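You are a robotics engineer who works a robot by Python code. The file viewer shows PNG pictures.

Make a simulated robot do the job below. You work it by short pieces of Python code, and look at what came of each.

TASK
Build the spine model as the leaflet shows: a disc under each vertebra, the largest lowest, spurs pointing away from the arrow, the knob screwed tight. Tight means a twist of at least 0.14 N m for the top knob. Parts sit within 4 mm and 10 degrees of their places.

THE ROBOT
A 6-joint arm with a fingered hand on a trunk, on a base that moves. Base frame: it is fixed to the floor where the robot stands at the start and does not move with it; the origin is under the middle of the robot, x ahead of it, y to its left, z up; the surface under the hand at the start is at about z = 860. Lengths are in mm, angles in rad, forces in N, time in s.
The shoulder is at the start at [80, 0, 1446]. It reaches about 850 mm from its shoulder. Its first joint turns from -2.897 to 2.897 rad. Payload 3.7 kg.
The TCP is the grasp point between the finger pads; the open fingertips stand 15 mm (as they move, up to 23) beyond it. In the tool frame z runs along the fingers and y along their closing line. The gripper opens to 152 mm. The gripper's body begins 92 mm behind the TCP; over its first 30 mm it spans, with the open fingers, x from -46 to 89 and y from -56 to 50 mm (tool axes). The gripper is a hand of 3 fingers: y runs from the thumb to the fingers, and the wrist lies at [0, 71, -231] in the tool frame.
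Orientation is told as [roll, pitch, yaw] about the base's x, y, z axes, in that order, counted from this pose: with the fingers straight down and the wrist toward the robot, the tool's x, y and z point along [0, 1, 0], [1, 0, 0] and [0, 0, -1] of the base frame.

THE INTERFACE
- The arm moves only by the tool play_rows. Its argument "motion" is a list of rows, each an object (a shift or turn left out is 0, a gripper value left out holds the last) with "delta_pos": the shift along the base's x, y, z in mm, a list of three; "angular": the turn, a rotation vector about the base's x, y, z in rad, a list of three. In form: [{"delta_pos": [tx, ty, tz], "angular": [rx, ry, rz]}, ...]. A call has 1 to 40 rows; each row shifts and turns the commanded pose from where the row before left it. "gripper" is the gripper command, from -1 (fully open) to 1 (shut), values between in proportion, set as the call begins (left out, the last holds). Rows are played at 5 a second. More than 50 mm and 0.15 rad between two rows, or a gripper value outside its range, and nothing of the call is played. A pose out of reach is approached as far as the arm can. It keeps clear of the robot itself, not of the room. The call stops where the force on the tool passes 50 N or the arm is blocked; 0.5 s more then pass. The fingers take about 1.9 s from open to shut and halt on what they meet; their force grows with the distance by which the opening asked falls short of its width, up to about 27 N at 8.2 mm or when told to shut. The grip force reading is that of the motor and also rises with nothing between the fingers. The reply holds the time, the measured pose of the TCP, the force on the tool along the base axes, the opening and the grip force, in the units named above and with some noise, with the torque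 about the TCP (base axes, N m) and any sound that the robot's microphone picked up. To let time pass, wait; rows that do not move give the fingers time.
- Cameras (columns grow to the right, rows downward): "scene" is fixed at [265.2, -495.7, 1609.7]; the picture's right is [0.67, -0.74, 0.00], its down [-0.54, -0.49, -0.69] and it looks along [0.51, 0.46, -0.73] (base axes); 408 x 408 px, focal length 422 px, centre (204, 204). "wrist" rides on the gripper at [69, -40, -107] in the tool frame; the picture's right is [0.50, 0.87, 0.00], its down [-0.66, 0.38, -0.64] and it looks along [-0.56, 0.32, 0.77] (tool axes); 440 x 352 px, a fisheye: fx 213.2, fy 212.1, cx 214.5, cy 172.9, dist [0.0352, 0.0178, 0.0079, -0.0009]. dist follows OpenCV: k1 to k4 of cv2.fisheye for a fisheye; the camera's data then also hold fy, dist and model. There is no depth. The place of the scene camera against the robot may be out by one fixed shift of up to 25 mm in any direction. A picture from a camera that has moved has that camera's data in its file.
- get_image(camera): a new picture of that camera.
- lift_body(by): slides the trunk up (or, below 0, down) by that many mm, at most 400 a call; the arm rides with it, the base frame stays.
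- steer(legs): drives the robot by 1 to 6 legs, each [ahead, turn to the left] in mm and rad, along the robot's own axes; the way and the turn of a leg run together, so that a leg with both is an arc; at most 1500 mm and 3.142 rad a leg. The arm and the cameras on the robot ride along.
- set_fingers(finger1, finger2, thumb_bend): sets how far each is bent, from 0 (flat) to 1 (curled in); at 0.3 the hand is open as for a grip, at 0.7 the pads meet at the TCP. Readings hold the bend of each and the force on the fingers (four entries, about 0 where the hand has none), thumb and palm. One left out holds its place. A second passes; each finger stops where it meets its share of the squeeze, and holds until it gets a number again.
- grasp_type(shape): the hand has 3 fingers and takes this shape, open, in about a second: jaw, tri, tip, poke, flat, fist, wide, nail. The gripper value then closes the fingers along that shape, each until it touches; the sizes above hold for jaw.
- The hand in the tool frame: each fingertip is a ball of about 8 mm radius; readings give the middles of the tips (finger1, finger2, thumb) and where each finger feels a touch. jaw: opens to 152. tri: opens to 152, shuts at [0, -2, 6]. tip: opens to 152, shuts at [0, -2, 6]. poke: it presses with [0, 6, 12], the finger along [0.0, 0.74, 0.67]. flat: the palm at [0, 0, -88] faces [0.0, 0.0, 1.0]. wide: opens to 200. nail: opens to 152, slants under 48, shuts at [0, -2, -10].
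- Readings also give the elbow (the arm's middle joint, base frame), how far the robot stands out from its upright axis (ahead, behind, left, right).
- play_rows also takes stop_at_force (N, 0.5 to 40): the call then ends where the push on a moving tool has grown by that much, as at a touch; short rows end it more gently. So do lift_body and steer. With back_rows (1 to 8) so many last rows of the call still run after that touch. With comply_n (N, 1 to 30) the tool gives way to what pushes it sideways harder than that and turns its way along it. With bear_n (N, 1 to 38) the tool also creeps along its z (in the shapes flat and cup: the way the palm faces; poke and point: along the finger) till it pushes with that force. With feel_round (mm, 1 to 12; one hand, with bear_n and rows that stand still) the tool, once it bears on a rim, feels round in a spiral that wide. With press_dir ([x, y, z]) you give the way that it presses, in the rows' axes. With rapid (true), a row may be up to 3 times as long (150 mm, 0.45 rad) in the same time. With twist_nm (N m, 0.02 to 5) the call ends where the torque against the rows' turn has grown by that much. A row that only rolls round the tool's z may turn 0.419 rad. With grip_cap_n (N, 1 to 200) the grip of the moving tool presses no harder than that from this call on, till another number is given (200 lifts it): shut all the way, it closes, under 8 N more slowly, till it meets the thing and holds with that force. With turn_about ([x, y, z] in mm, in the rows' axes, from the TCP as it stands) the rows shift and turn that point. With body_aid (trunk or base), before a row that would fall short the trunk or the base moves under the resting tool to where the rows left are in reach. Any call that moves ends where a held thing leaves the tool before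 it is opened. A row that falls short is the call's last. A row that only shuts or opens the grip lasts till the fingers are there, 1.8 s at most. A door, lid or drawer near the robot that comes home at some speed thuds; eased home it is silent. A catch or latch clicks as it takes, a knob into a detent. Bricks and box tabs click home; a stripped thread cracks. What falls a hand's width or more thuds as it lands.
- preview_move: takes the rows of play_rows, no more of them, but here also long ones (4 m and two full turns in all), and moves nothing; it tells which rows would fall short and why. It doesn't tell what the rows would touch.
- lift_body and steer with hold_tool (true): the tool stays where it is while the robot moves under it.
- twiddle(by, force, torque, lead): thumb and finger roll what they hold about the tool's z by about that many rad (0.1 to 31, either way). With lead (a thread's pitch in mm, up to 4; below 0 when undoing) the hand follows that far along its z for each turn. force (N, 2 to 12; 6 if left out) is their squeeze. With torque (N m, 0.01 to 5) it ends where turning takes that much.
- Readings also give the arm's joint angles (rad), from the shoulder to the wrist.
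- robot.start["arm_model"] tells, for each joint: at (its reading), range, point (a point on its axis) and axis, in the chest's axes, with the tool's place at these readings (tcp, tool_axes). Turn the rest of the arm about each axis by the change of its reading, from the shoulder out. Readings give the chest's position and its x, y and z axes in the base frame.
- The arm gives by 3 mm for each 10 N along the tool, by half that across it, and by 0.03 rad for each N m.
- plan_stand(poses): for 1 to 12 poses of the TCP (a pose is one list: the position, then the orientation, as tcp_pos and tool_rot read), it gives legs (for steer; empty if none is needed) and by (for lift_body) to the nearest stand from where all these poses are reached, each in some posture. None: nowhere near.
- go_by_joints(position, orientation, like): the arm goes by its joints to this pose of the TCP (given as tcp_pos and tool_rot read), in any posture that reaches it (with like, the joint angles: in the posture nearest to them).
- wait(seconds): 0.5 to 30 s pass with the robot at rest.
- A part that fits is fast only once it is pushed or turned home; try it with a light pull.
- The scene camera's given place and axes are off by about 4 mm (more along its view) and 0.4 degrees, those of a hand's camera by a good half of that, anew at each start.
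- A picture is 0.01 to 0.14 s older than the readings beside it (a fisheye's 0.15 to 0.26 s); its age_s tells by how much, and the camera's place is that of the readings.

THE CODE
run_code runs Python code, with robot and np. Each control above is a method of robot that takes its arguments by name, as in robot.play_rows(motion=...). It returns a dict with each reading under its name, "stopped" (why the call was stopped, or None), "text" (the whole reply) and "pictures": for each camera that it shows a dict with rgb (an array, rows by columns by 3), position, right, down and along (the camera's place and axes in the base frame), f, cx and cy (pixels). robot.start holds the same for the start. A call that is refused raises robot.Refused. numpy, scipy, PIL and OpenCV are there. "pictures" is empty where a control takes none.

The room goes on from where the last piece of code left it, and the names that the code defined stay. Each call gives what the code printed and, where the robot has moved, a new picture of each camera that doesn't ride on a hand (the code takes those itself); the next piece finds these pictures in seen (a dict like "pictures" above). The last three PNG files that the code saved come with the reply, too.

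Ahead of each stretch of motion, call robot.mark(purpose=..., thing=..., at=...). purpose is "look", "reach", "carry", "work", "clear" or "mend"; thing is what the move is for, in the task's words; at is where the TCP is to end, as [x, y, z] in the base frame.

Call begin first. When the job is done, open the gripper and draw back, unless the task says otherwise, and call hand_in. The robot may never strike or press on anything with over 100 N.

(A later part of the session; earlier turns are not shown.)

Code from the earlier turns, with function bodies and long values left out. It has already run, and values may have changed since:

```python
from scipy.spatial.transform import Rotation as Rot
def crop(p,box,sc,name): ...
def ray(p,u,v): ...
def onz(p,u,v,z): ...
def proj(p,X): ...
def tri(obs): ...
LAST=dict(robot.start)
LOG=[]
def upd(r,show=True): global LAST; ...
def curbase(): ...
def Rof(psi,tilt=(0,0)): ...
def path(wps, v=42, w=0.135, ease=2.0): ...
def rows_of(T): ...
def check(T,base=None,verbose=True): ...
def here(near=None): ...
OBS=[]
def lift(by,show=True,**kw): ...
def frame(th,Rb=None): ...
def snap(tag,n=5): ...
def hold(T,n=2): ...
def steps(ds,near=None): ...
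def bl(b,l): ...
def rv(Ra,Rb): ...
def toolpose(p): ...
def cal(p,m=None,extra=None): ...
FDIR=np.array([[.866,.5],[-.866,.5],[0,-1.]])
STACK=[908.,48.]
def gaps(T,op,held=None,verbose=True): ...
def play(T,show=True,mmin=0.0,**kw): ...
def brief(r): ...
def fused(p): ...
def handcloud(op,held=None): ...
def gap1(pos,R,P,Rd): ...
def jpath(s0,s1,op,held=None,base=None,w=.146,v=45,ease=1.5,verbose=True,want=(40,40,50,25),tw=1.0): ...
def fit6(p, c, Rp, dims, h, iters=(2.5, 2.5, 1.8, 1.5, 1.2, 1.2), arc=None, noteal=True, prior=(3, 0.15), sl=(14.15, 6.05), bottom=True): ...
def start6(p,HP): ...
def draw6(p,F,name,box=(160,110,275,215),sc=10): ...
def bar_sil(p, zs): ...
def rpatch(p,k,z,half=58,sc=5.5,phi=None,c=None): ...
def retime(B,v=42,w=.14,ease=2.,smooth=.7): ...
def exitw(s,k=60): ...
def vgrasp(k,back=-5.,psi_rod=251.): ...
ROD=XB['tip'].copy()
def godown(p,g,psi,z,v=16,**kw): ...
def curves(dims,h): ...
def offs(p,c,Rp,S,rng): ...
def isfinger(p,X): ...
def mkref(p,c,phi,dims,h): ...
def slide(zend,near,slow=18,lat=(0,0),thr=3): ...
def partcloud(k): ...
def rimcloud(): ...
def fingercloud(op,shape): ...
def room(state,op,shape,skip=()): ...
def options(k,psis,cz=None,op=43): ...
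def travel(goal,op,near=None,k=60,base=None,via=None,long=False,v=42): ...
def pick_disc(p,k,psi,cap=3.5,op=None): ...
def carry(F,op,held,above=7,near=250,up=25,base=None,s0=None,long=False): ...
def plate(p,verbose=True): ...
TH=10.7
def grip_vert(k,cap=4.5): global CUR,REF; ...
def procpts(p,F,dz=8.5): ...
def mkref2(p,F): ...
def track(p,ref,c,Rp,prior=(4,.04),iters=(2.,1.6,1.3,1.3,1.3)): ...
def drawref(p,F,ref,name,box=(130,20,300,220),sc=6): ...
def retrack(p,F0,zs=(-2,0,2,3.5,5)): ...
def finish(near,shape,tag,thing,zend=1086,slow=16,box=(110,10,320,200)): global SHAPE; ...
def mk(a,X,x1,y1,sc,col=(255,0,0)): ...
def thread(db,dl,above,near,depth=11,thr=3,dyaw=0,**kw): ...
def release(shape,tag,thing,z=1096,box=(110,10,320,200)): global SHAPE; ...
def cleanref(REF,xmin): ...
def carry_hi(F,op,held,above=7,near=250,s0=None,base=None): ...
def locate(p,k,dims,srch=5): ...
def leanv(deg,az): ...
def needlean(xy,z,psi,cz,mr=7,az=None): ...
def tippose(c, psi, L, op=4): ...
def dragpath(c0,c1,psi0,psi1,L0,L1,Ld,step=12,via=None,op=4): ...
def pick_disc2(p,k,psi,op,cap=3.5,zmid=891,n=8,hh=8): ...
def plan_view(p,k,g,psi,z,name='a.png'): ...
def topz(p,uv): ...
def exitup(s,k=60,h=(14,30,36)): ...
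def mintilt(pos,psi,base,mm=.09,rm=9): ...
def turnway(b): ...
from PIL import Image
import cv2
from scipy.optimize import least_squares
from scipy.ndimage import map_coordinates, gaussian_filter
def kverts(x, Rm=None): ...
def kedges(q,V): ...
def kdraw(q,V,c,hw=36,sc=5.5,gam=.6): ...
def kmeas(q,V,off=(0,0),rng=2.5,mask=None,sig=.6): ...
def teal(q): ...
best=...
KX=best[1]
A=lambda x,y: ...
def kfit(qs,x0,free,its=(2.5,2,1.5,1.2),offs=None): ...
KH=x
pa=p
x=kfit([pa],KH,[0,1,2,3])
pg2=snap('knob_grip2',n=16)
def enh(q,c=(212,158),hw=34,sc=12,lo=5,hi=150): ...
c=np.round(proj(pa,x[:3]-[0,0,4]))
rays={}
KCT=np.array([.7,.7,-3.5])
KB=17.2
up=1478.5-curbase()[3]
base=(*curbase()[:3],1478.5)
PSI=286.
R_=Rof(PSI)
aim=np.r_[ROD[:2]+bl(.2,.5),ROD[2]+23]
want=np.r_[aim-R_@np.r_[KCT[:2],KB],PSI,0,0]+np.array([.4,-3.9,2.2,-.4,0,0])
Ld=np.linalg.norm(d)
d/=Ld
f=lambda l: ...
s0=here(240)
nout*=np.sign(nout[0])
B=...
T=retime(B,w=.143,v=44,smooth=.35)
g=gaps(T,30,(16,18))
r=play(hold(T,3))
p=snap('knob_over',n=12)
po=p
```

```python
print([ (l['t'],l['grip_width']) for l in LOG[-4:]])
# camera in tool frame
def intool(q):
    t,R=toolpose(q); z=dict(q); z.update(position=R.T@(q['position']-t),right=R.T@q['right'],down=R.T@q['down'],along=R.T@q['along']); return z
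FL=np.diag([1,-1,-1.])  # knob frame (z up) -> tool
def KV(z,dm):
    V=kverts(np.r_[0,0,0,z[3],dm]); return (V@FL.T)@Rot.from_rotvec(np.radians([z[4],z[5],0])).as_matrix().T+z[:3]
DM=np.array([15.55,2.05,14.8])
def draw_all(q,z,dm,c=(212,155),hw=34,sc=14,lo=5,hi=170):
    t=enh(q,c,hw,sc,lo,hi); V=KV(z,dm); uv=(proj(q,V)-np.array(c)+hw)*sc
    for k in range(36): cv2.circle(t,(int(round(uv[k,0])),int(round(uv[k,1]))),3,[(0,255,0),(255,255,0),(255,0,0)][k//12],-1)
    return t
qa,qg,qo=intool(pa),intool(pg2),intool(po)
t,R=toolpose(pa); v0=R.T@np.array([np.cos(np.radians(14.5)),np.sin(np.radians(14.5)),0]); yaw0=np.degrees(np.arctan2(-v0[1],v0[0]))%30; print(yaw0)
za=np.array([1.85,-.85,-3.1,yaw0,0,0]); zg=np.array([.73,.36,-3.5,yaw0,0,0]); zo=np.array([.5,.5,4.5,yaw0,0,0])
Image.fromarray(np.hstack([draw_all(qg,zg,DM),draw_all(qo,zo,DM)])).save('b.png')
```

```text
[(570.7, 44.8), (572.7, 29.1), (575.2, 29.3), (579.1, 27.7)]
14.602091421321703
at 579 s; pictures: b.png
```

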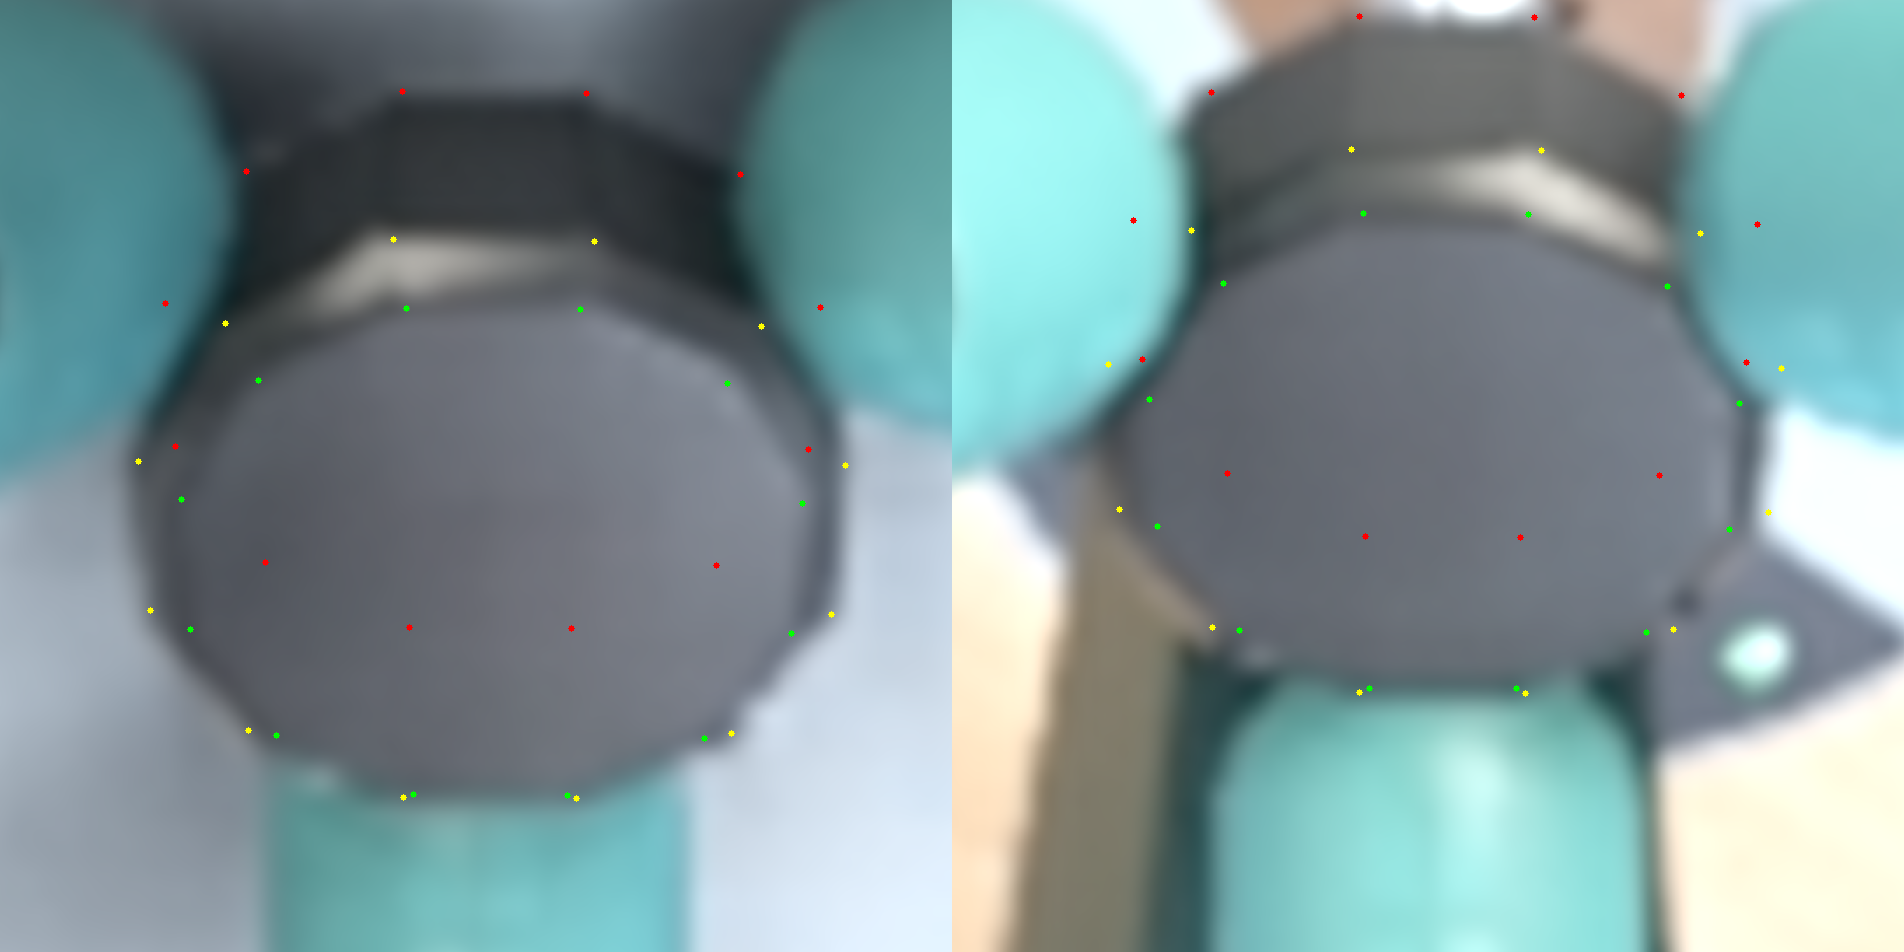

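```python
def edge_at(g,P,n,rng=1.5,pol=0):
    t=np.arange(-rng-.5,rng+.51,.05); S=P+t[:,None]*n
    v=map_coordinates(g,[S[:,1],S[:,0]],order=3,mode='nearest'); d=v[20:]-v[:-20]; tt=t[10:-10]
    d=np.abs(d) if pol==0 else d*pol; m=d.argmax()
    return (None if m in(0,len(d)-1) else tt[m]),d[m]
def kfit6(q,z0,dm,edges,free,its=3):
    g=gaussian_filter(np.asarray(q['rgb'],float).mean(-1)**.6,.5); z=np.array(z0,float)
    for it in range(its):
        V=KV(z,dm); M=[]
        for (i,j,pol,ss) in edges:
            A_,B_=proj(q,V[i]),proj(q,V[j]); n=np.array([B_[1]-A_[1],A_[0]-B_[0]]); n/=np.linalg.norm(n)
            if n@((A_+B_)/2-proj(q,V[:12].mean(0)))<0: n=-n
            for s in ss:
                P=proj(q,V[i]*(1-s)+V[j]*s); o,w=edge_at(g,P,n,1.3,pol)
                if o is not None and w>.35: M.append((i,j,s,P+o*n,n))
        def f(y):
            zz=z.copy(); zz[free]=y; V=KV(zz,dm); return np.array([(proj(q,V[i]*(1-s)+V[j]*s)-P)@n/.2 for i,j,s,P,n in M])
        s_=least_squares(f,z[free],loss='soft_l1'); z[free]=s_.x
    print('  ',z.round(2),len(M),'rms',(np.sqrt(np.mean(s_.fun**2))*.2).round(2)); return z
uv=(proj(qo,KV(zo,DM))-np.array([212,155])+34)*14; print([(k,uv[k].round().astype(int).tolist()) for k in range(12)])
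# brown against the stud in the two pictures
def ov(q,zt=1146.,off=(0,0),box=(175,85,250,150),sc=14):
    a=np.asarray(Image.fromarray(np.clip(q['rgb'],0,255).astype(np.uint8)).crop(box).resize(((box[2]-box[0])*sc,(box[3]-box[1])*sc),Image.LANCZOS)).copy()
    Mb=frame(TH)[:2,:2]; c0=ROD[:2]+np.array(off); pts=[]
    for an in np.linspace(0,2*np.pi,48,endpoint=False): pts.append([*(c0+Mb@[12.1*np.cos(an),15.7*np.sin(an)]),zt])
    for sx in(-1,1):
        for sy in np.linspace(-1,1,5): pts.append([*(c0+Mb@[sx*2.9,sy*7]),zt])
    for sy in (-1,1): pts.append([*(c0+Mb@[23.5,sy*8.3]),zt-1.7])
    for zz in (1149,1153,1157,1161.8): pts.append([*c0,zz])
    for w in (proj(q,np.array(pts))+.5-box[:2])*sc: cv2.circle(a,(int(w[0]),int(w[1])),2,(255,0,0),-1)
    return a
q141=cal(OBS[141])
Image.fromarray(np.hstack([ov(q141,box=(180,85,250,150)),ov(po,box=(180,75,250,140))])).save('a.png')
```

```text
[(0, [576, 214]), (1, [411, 213]), (2, [271, 283]), (3, [197, 399]), (4, [205, 526]), (5, [287, 630]), (6, [417, 688]), (7, [564, 688]), (8, [694, 632]), (9, [777, 529]), (10, [787, 403]), (11, [715, 286])]
at 579 s; pictures: a.png
```

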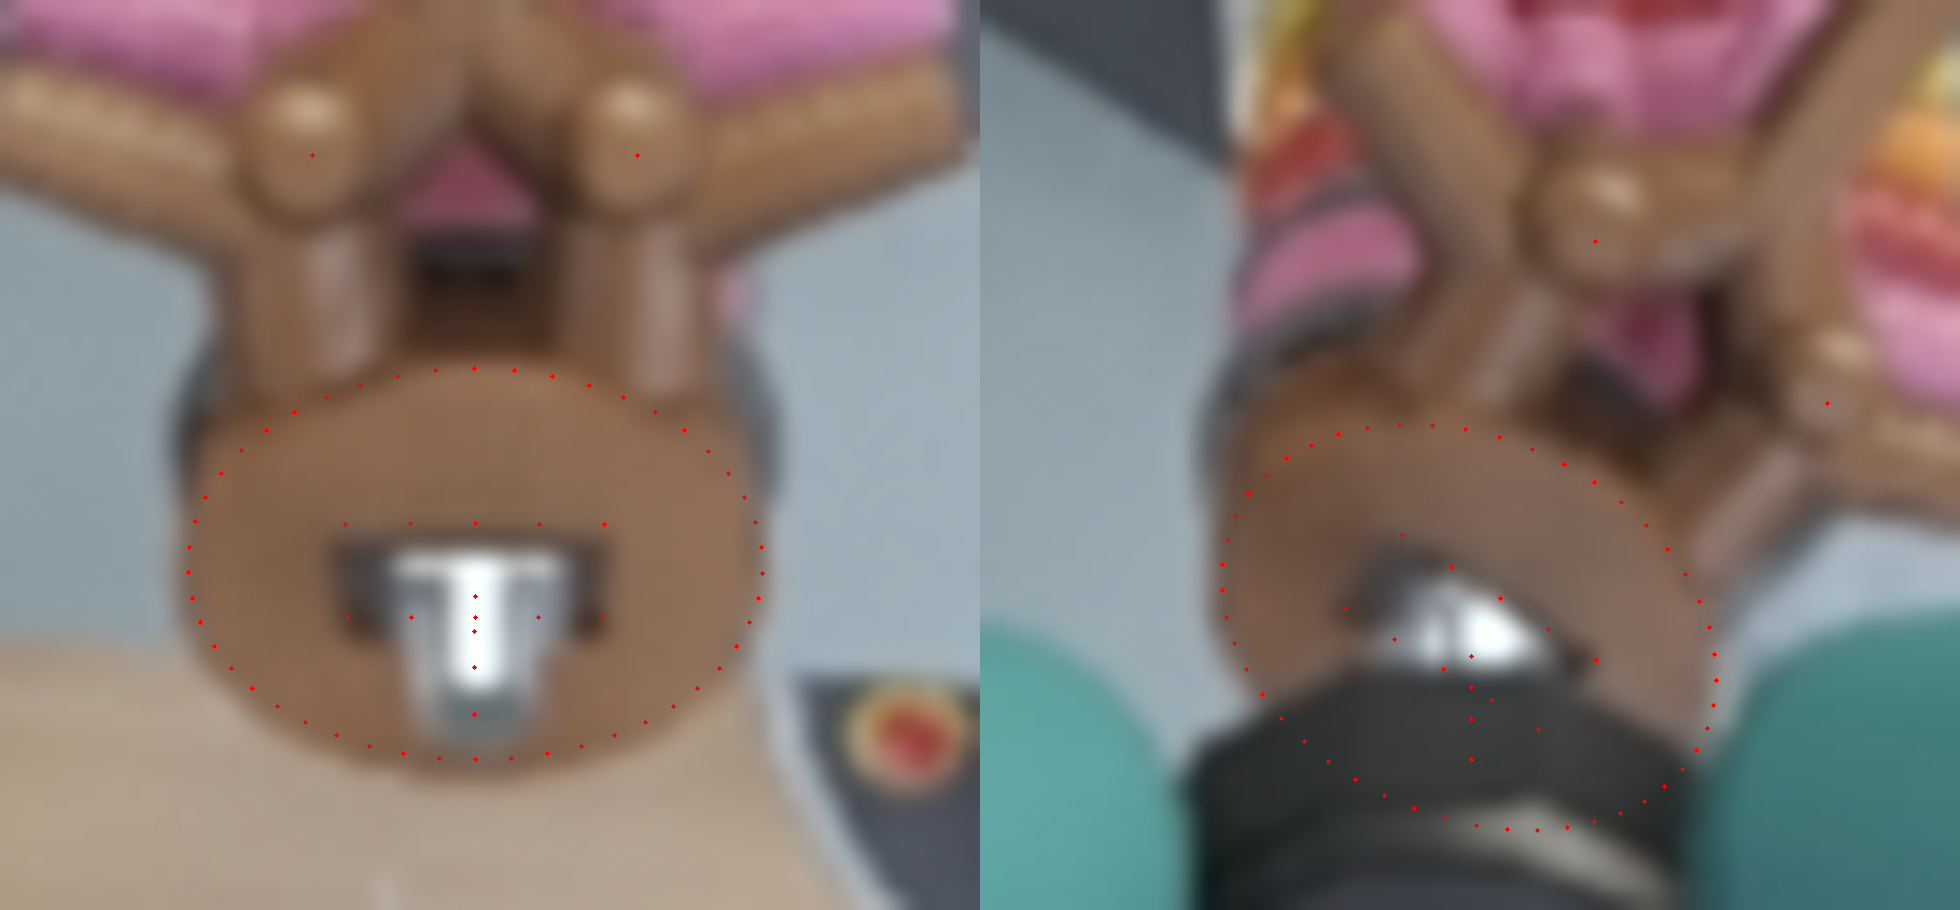

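```python
ss=(.25,.5,.75)
Eb=[(24,25,1,ss),(25,26,1,ss),(24,35,1,ss)]
Es=[(12,13,-1,ss),(13,14,-1,(.25,.5)),(12,23,-1,(.25,.5))]
Er=[(21,22,1,ss),(18,19,1,ss)]
El=[(15,16,1,ss)]
print('at'); za2=kfit6(qa,za,DM,Eb+Es+Er+El+[(16,17,1,ss),(20,21,1,ss)],[0,1,2])
print('grip'); zg2=kfit6(qg,zg,DM,Eb+Es+Er+El+[(16,17,1,ss),(20,21,1,ss)],[0,1,2]); kfit6(qg,zg,DM,Eb+Es+Er+El+[(16,17,1,ss),(20,21,1,ss)],[0,1,2,4,5])
print('over'); zo2=kfit6(qo,zo,DM,Eb+Es+Er+El,[0,1,2]); zo3=kfit6(qo,zo,DM,Eb+Es+Er+El,[0,1,2,3,4,5])
for zt in (3.5,4.5,5.5):
    z_=zo.copy(); z_[2]=zt; kfit6(qo,z_,DM,Eb+Es+Er+El,[0,1])
Image.fromarray(draw_all(qo,zo2,DM)).save('b.png')
ft=np.array(LAST['fingertips']); tc=np.array(LAST['touch'])
print('fingers',(2/3)*sum(np.array(d_)*(f_[:2]@d_) for d_,f_ in zip(FDIR,ft)),(2/3)*sum(np.array(d_)*(f_[:2]@d_) for d_,f_ in zip(FDIR,tc)))
t,R=toolpose(po)
for ct in (zo2[:3],):
    Bm=t+R@(ct+[0,0,20.7]); print('bottom-ROD',(Bm-ROD).round(2),'back/left',(frame(TH)[:2,:2].T@(Bm-ROD)[:2]).round(2))
print('stud tip in tool',(R.T@(ROD-t)).round(2))
```

```text
at
   [ 1.8  -0.89 -3.14 14.6   0.    0.  ] 31 rms 0.17
grip
   [ 1.13  0.03 -4.46 14.6   0.    0.  ] 31 rms 0.27
   [ 1.04  0.16 -4.14 14.6   0.02 -1.11] 31 rms 0.23
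over
   [ 0.83 -0.24  3.   14.6   0.    0.  ] 25 rms 0.38
   [ 1.04 -0.03  2.58 14.7   4.12 -0.81] 25 rms 0.2
   [ 0.57 -0.07  3.5  14.6   0.    0.  ] 25 rms 0.38
   [ 0.09  0.26  4.5  14.6   0.    0.  ] 25 rms 0.43
   [-0.33  0.65  5.5  14.6   0.    0.  ] 24 rms 0.47
fingers [-0.18659413  0.24373333] [0.4690256  0.12733333]
bottom-ROD [-0.08  2.01 15.81] back/left [0.3  1.99]
stud tip in tool [ 0.36  1.78 39.5 ]
at 579 s; pictures: b.png
```

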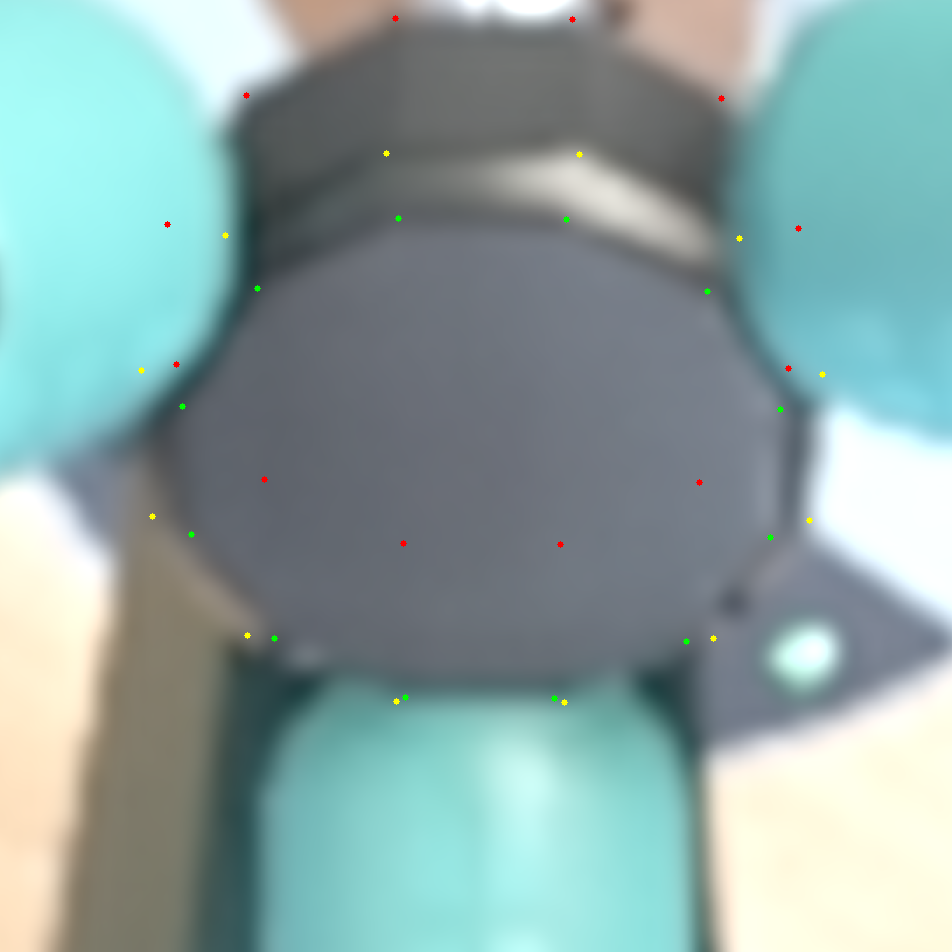

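```python
po2=snap('knob_over2',n=30); qo2=intool(po2)
print('changed',np.abs(po2['rgb']-po['rgb'])[115:185,180:245].mean())
def gradim(q,c=(212,153),hw=34,sc=14):
    a=np.asarray(q['rgb'],np.float32)**.5
    g=np.arange(-hw,hw,1/sc); U,W=np.meshgrid(c[0]+g,c[1]+g)
    t=cv2.remap(a,U.astype(np.float32),W.astype(np.float32),cv2.INTER_LANCZOS4); t=gaussian_filter(t,(4,4,0))
    gy,gx=np.gradient(t,axis=(0,1)); m=np.sqrt((gx**2+gy**2).sum(-1))*sc
    return np.repeat((255*np.clip(m/2.5,0,1)**.55).astype(np.uint8)[...,None],3,-1).copy()
def marks(t,q,z,dm,c=(212,153),hw=34,sc=14):
    uv=(proj(q,KV(z,dm))-np.array(c)+hw)*sc; t=t.copy()
    for k in range(36): cv2.circle(t,(int(round(uv[k,0])),int(round(uv[k,1]))),3,[(0,255,0),(255,160,0),(255,0,0)][k//12],-1)
    return t
G=gradim(qo2)
Image.fromarray(np.hstack([marks(G,qo2,zo2,DM),marks(G,qo2,zo3,DM)])).save('a.png')
Image.fromarray(np.hstack([marks(gradim(qa),qa,za2,DM),marks(gradim(qg),qg,zg2,DM)])).save('b.png')
```

```text
snap 147 knob_over2 tool [ 593.4  150.1 1201.3] [285.99   0.21   0.11] cmd [ 593.8  145.7 1204.2] [285.6   0.    0. ]
changed 3.0389986
at 579 s; pictures: a.png, b.png
```

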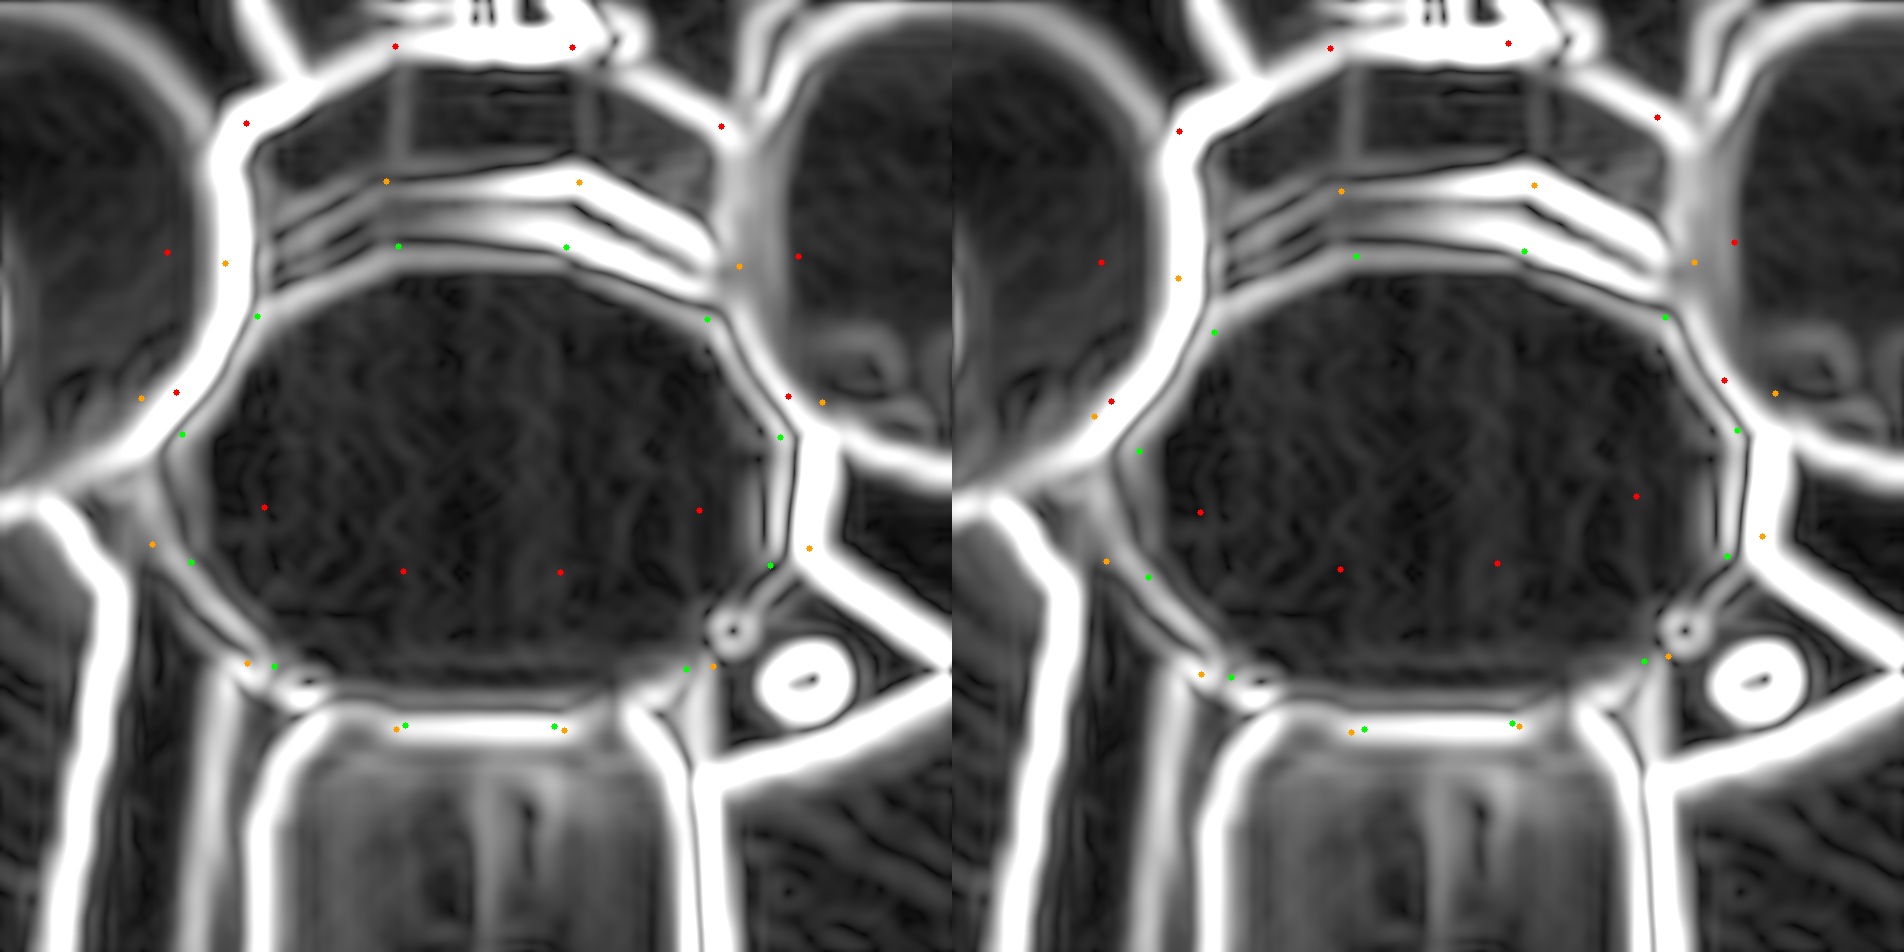

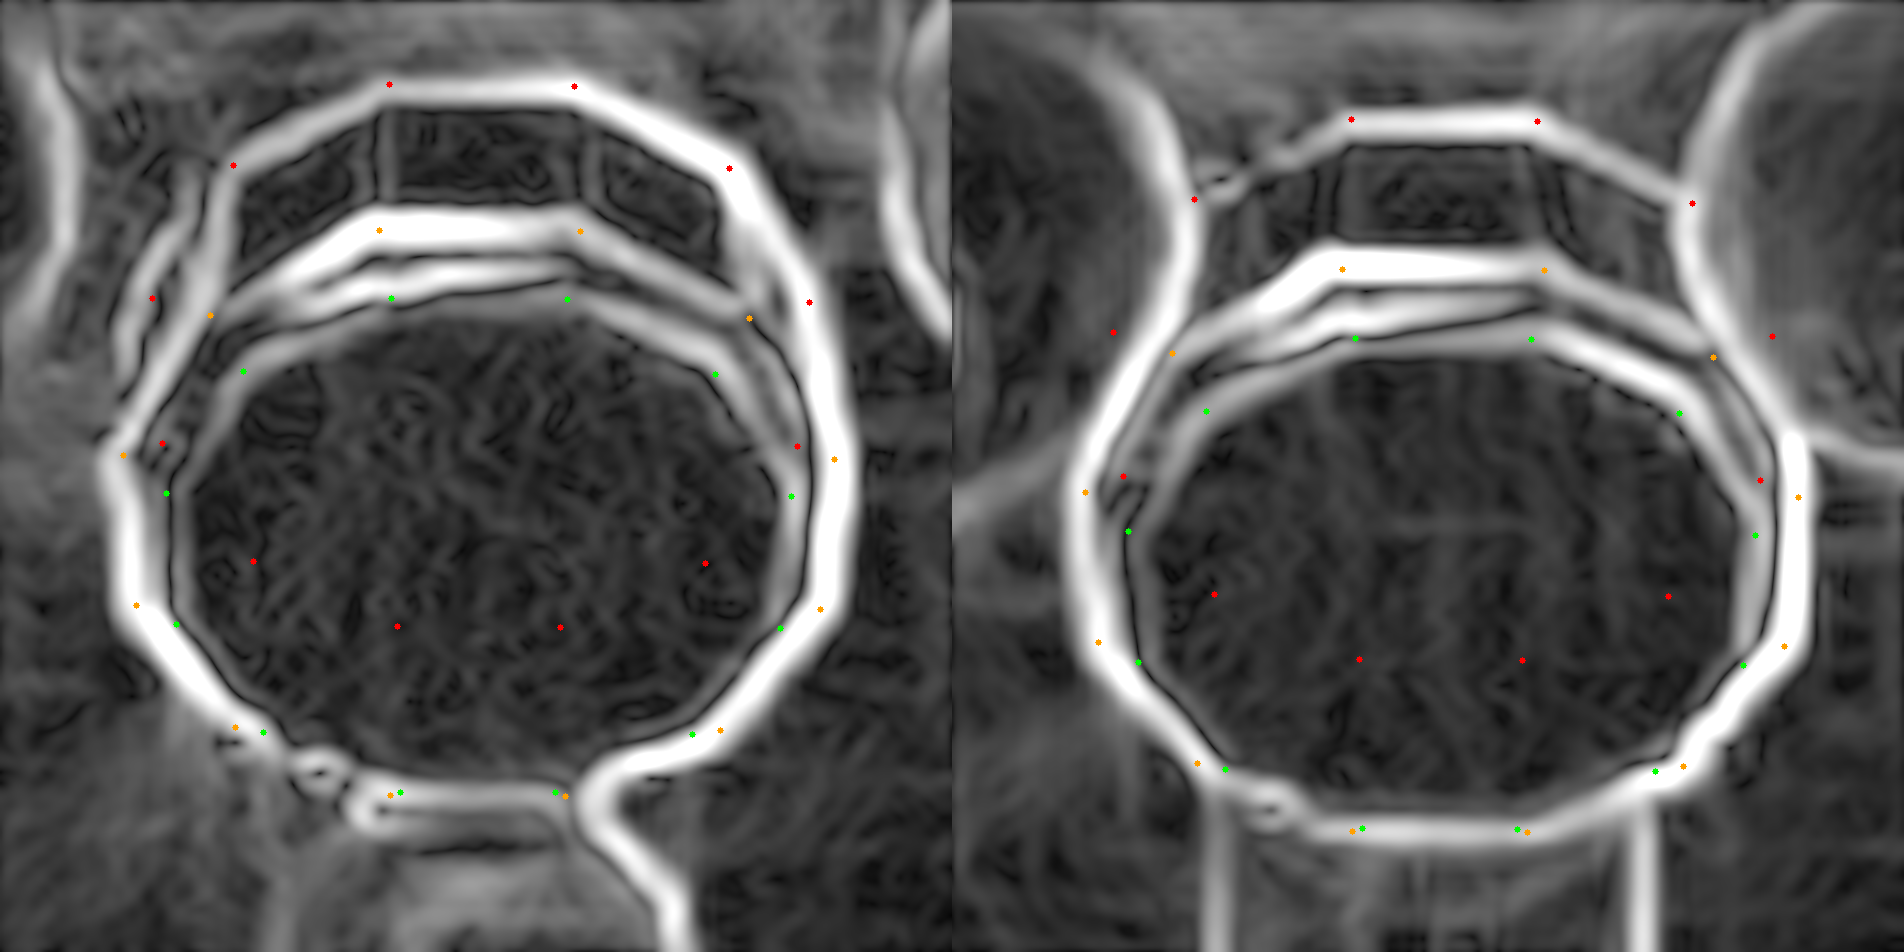

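```python
robot.mark(purpose='carry',thing='knob',at=[593.6,148.4,1181.0])
T=hold(steps([[*bl(-.2,-1.75),-8],[0,0,-7],[0,0,-3],[0,0,-2.5]],286),2)
r=play(T); print(r.get('heard'),r['fingertips'],r['ft_torque'])
p=snap('knob_on',n=16); pn=p; qn=intool(p)
zn=None
for z0 in (3.5,1,-1.5):
    z_=zo2.copy(); z_[2]=z0; z_=kfit6(qn,z_,DM,Eb+Es+Er+El,[0,1,2])
t,R=toolpose(p); print('stud tip in tool',(R.T@(ROD-t)).round(2))
crop(p,(150,50,280,210),8,'a.png')
Image.fromarray(np.hstack([marks(enh(qn,(212,153),34,14,5,170),qn,zo2,DM),marks(gradim(qn),qn,zo2,DM)])).save('b.png')
```

```text
t 580.4 tcp [593.9, 149.5, 1181.8] F [0.13, 0.28, -0.15] w 28.6 gf 2.9 ff [3.0, 3.2, 2.5] chest z 1478.1 STOP: None
   | touch: [[14.1, 8.1, 5.6], [-12.9, 7.9, 6.1], [0.3, -14.8, 5.8]]
None [[19.0, 11.5, 6.8], [-19.2, 11.8, 5.5], [0.8, -22.0, 6.0]] [-0.01, 0.01, -0.01]
  snap 148 knob_on tool [ 594.1  148.3 1180.6] [286.01   0.1    0.17] cmd [ 593.9  144.  1183.7] [285.6   0.    0. ]
   [ 1.19 -0.21  2.37 14.6   0.    0.  ] 24 rms 0.29
   [ 1.2  -0.23  2.34 14.6   0.    0.  ] 24 rms 0.28
   [-1.45  0.64  0.93 14.6   0.    0.  ] 11 rms 0.38
stud tip in tool [ 0.16 -0.24 18.75]
at 580 s; pictures: scene, a.png, b.png
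```

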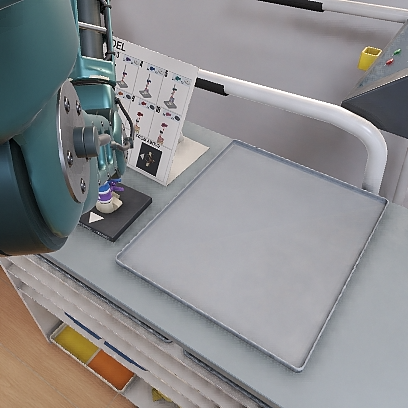

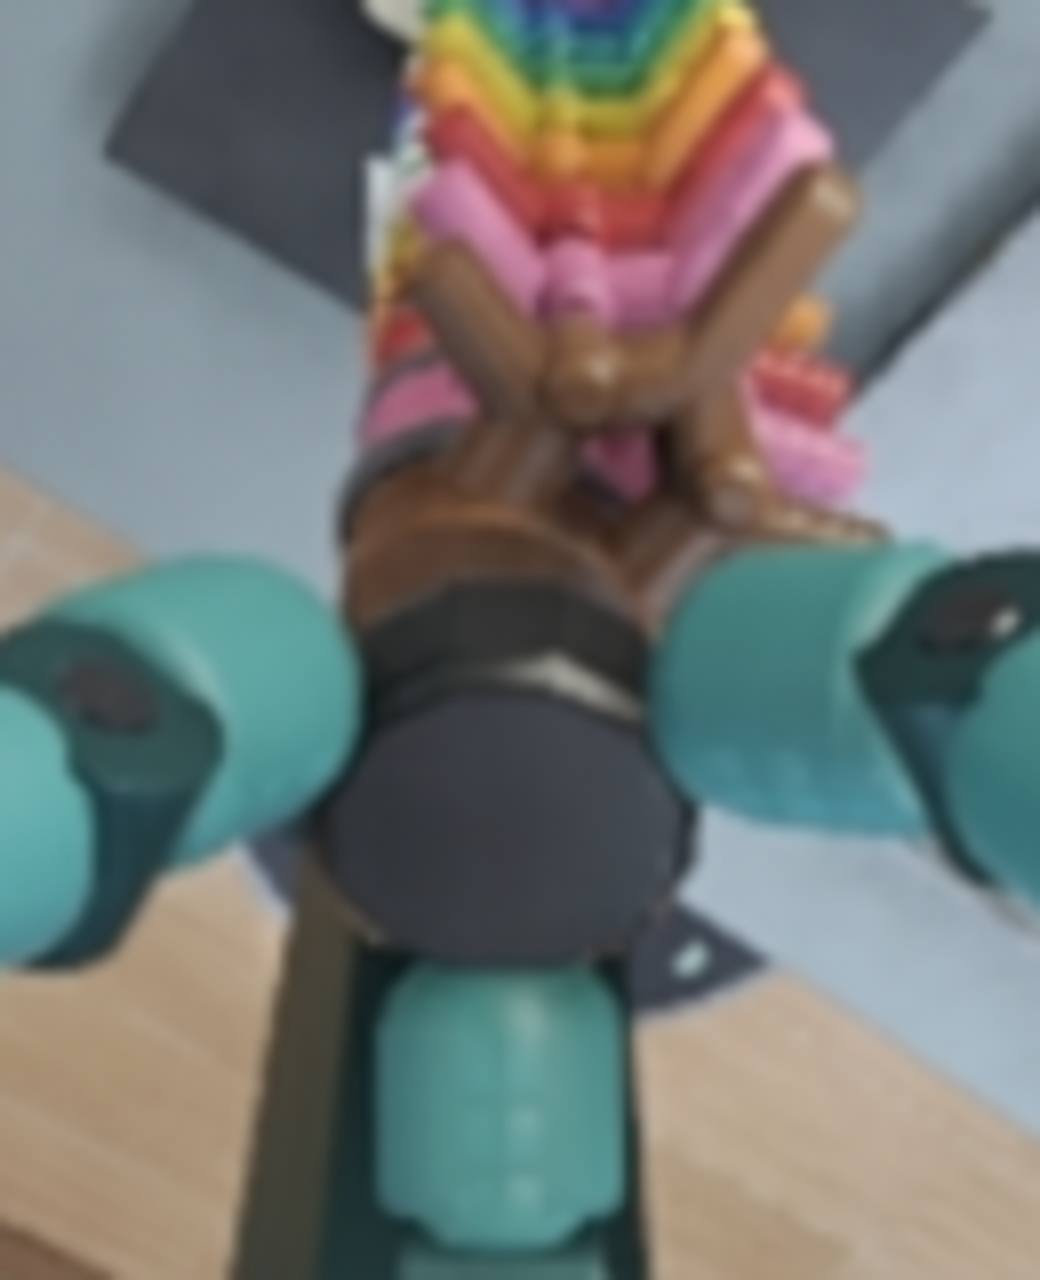

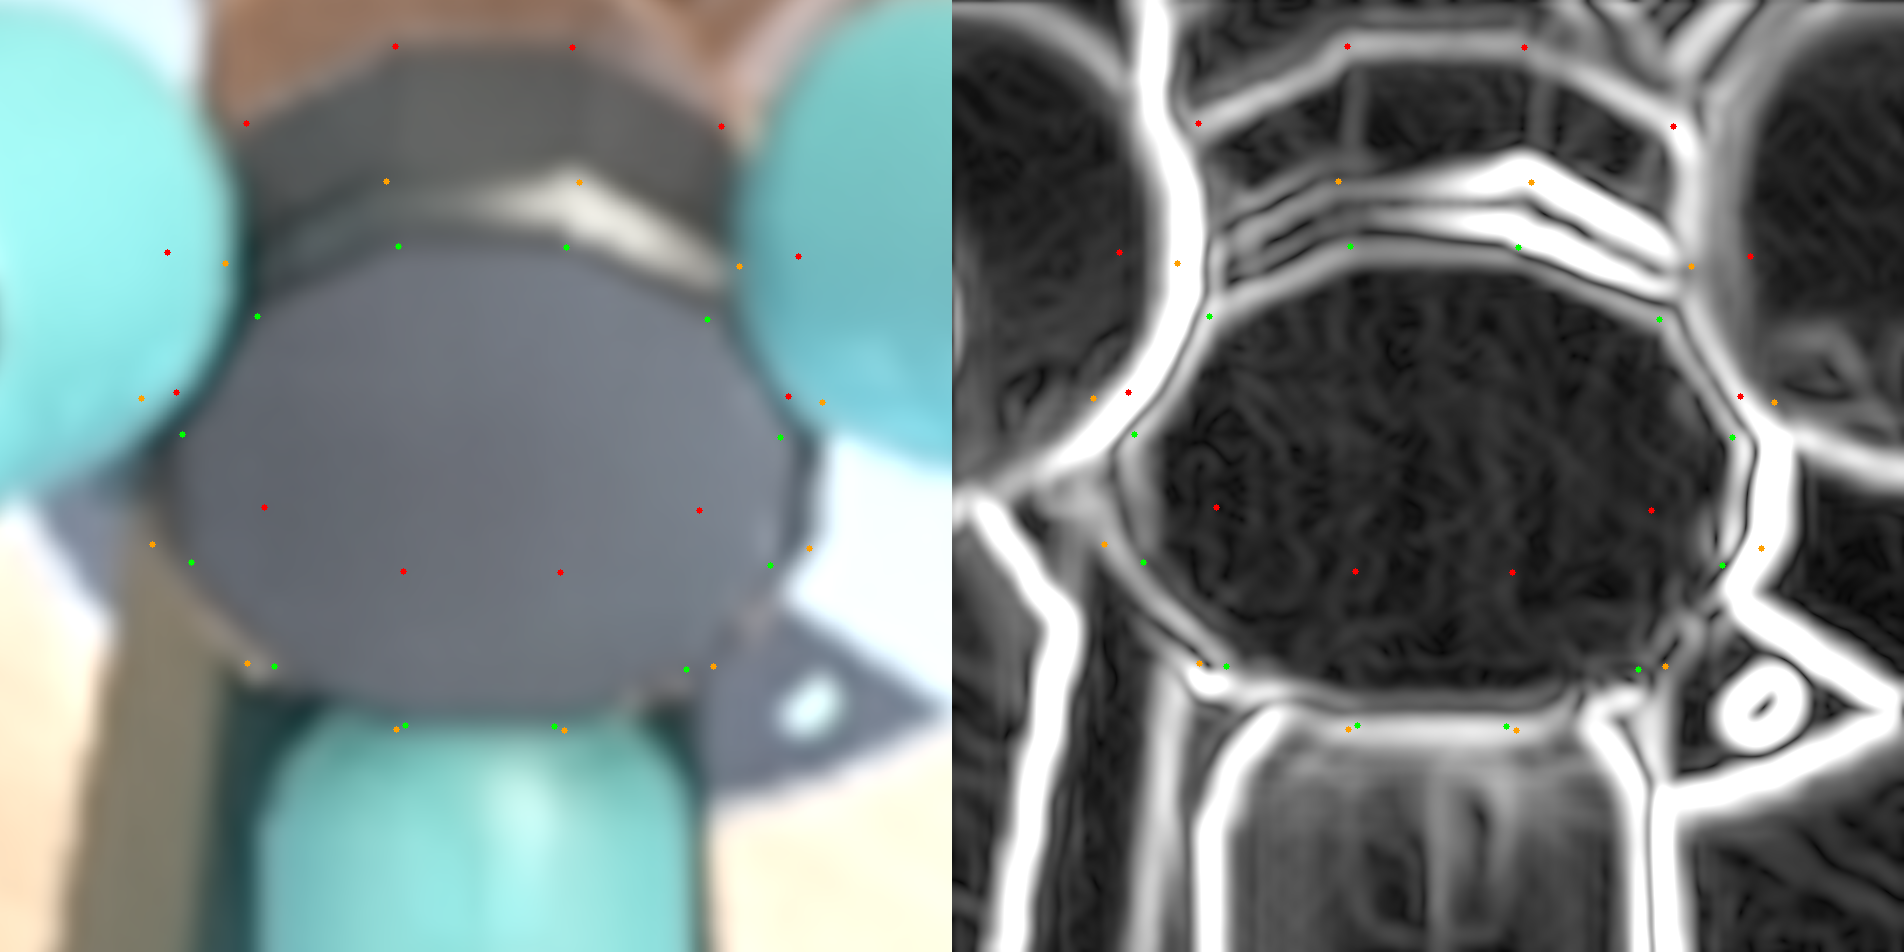

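```python
T=hold(steps([[0,0,-1.5]]*8,286),2)
r=play(T,stop_at_force=2.5); print(r.get('heard'),r['fingertips'],r['ft_torque'])
def klook(tag,z0,name='b.png'):
    p=snap(tag,n=14); q=intool(p); res=[]
    z_=kfit6(q,z0,DM,Eb+Es+Er+El,[0,1,2],its=5)
    t,R=toolpose(p); print('stud tip in tool',(R.T@(ROD-t)).round(2),'knob top world',(t+R@z_[:3]).round(1))
    crop(p,(150,50,280,210),8,'a.png')
    Image.fromarray(np.hstack([marks(enh(q,(212,153),34,14,5,170),q,z_,DM),marks(gradim(q),q,z_,DM)])).save(name); return p,z_
p,zk=klook('knob_touch',zo2)
```

```text
t 581.9 tcp [594.0, 148.3, 1176.7] F [0.8, 0.5, 2.0] w 28.7 gf 3.0 ff [3.2, 3.2, 2.9] chest z 1478.1 STOP: stopped in row 5: the force on the tool changed by as much as was asked; the commanded pose now lies on the row's line, as far along as the tool got
   | touch: [[14.0, 8.1, 6.2], [-13.2, 8.0, 6.2], [0.2, -16.0, 5.7]]
None [[19.0, 11.5, 6.8], [-19.2, 11.8, 5.5], [0.8, -22.0, 6.0]] [0.0, 0.0, 0.0]
  snap 149 knob_touch tool [ 594.4  148.3 1176.6] [286.02   0.22   0.13] cmd [ 593.9  144.  1177.1] [285.6   0.    0. ]
   [ 1.08 -0.01  2.46 14.6   0.    0.  ] 24 rms 0.27
stud tip in tool [-0.09 -0.26 14.74] knob top world [ 595.4  148.7 1174.1]
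at 582 s; pictures: scene, a.png, b.png
```

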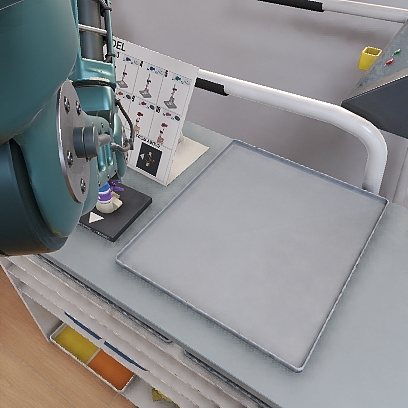

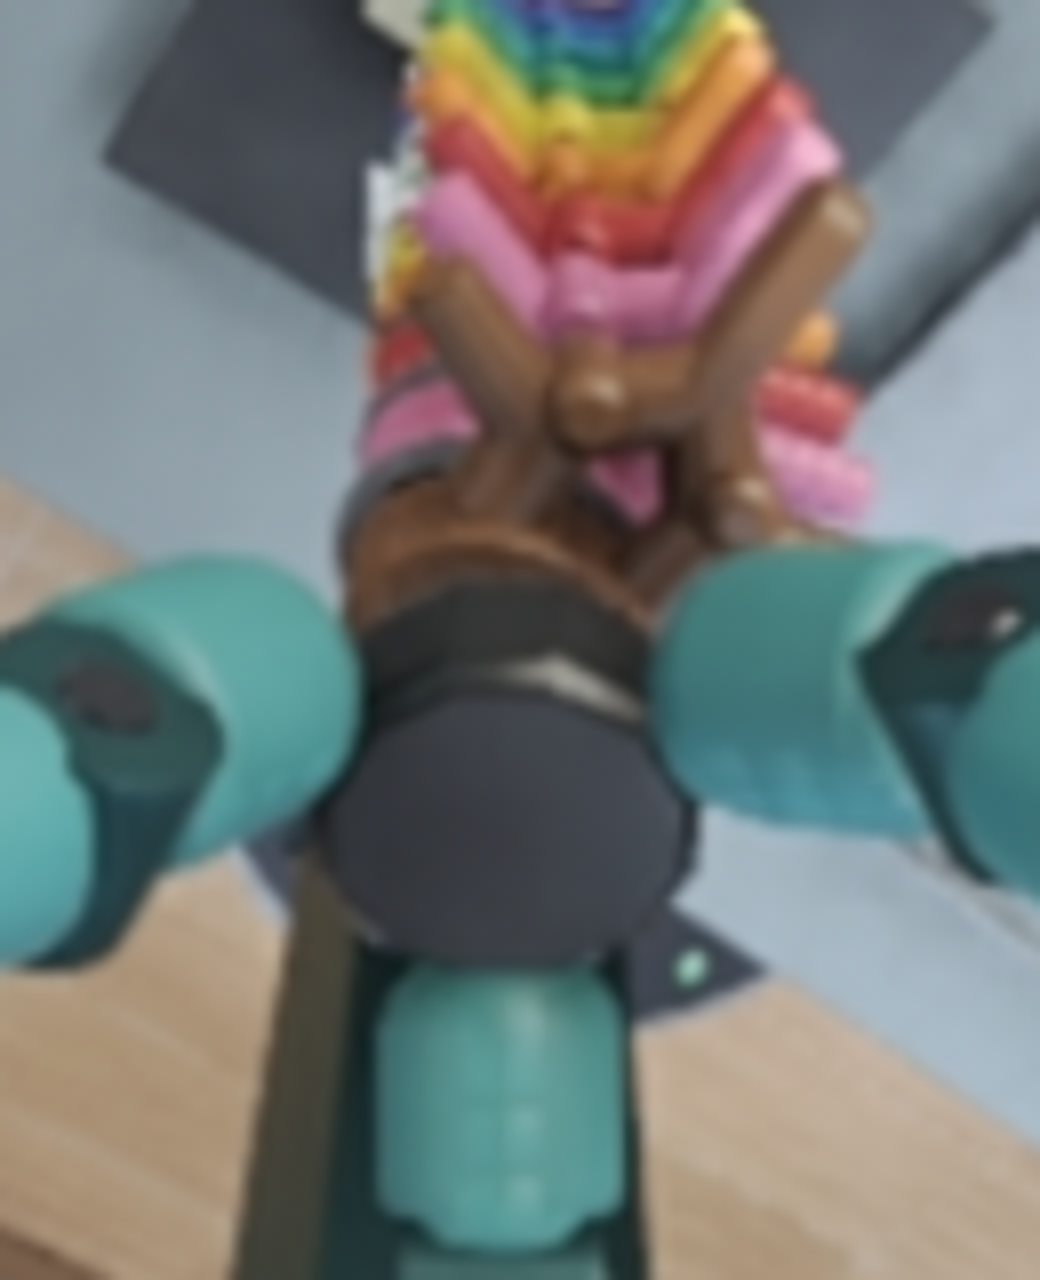

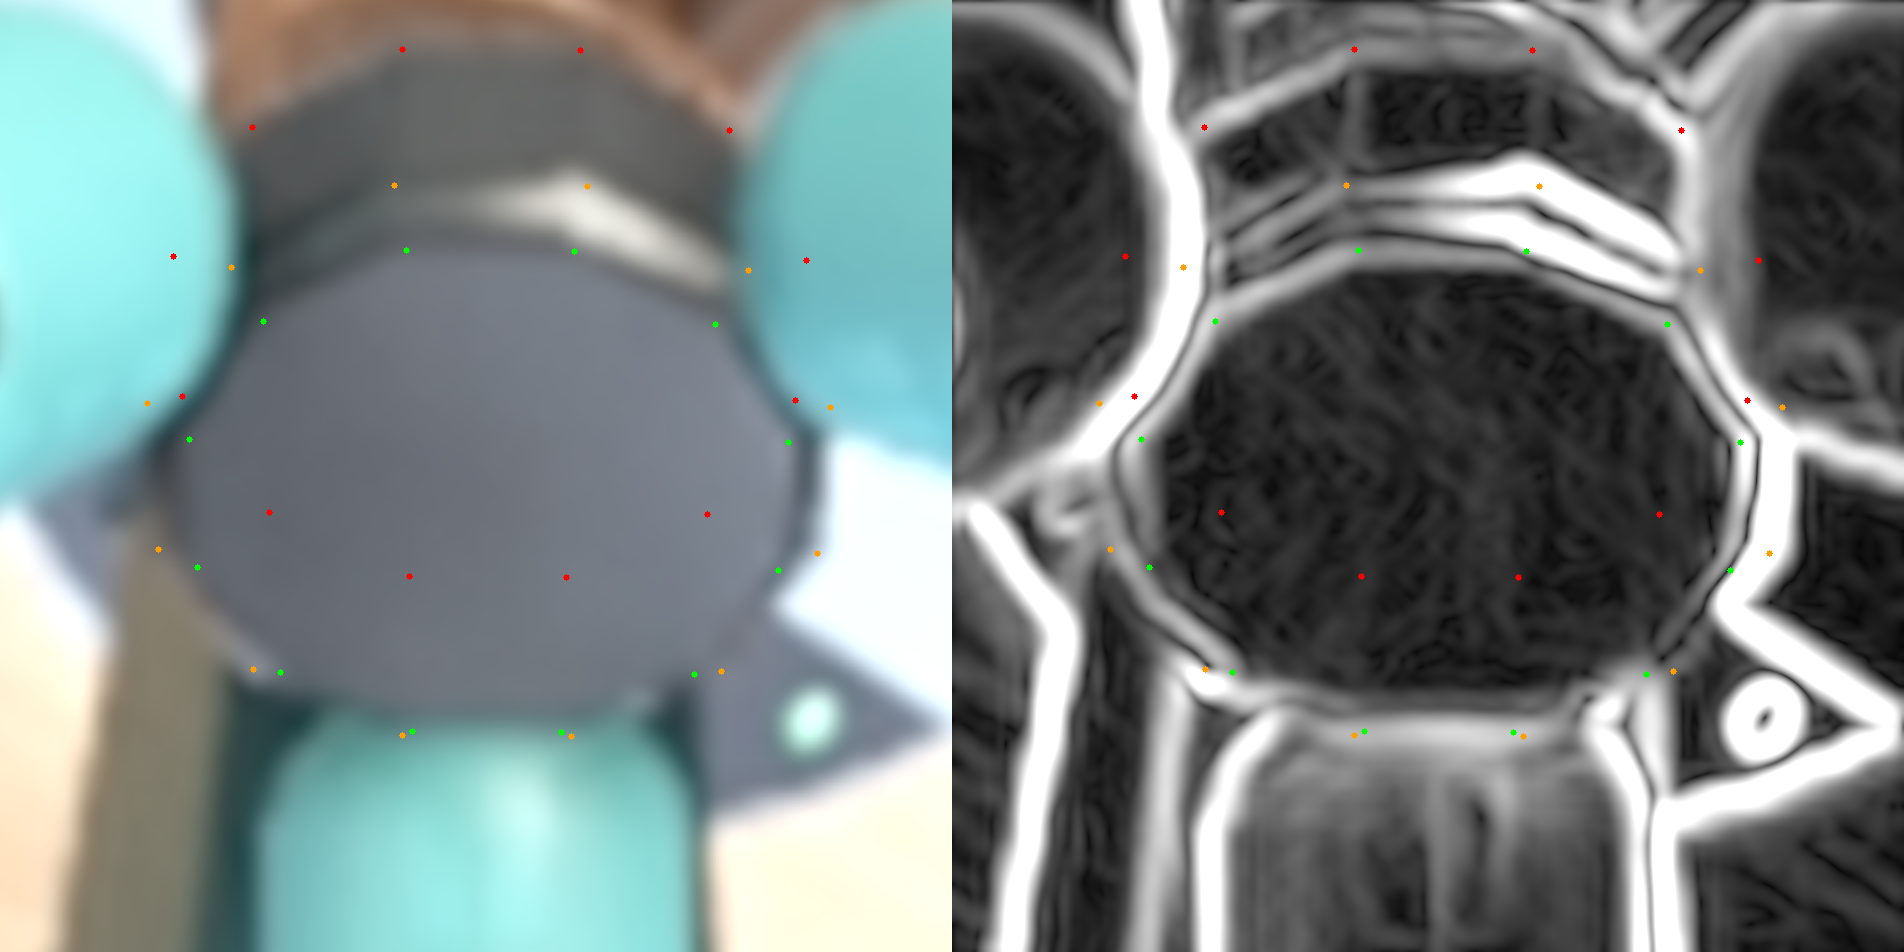

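```python
robot.mark(purpose='work',thing='knob',at=[594.2,148.5,1168.0])
r=upd(robot.twiddle(by=2.0,force=4,lead=1.5)); print(r['text'])
p,zk=klook('knob_tw1',zk)
```

```text
t 619.5 tcp [592.7, 148.0, 1176.2] F [0.06, 0.05, 0.03] w 38.5 gf 0.1 ff [0.0, 0.1, 0.1] chest z 1478.1 STOP: None
   | fingers rolled: 2.007 / strokes: 5
t: 619.5
tcp_pos: [592.7, 148.0, 1176.2]
tool_rot: [-0.008, 0.015, -1.186]
wrist_force: [0.2, 0.3, 0.9]
mean force: [0.06, 0.05, 0.03]
ft_torque: [0.05, 0.03, -0.03]
grip_width: 38.5
gripper_force: 0.1
shape: tip
bend: [0.6, 0.59, 0.6]
finger forces: [0.0, 0.1, 0.0, 0.0, 0.1, 0.0]
fingertips: [[24.3, 14.2, 5.4], [-24.0, 14.1, 7.0], [-0.3, -27.8, 6.1]]
joint angles: [-0.696, 0.815, 0.0, 1.429, 0.654, -1.826, 2.335]
elbow: [470.9, -87.6, 1270.1]
trunk travel left (down, up): [-839.0, 1.0]
robot x, y, heading: [206.2, -299.1, 0.141]
stands out: [528.0, 268.0, 469.0, 304.0]
chest position: [210.5, -301.2, 1478.1]
chest axes: [[0.9901, 0.1403, 0.0], [-0.1403, 0.9901, -0.0001], [0.0, 0.0001, 1.0]]
fingers rolled: 2.007
strokes: 5
  snap 150 knob_tw1 tool [ 594.2  148.2 1175.8] [291.98   0.57   0.72] cmd [ 593.9  144.  1177.1] [285.6   0.    0. ]
   [ 1.02  0.54  3.35 14.6   0.    0.  ] 18 rms 0.37
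stud tip in tool [ 0.25 -0.26 14.01] knob top world [ 595.3  148.1 1172.5]
at 620 s; pictures: scene, a.png, b.png
```

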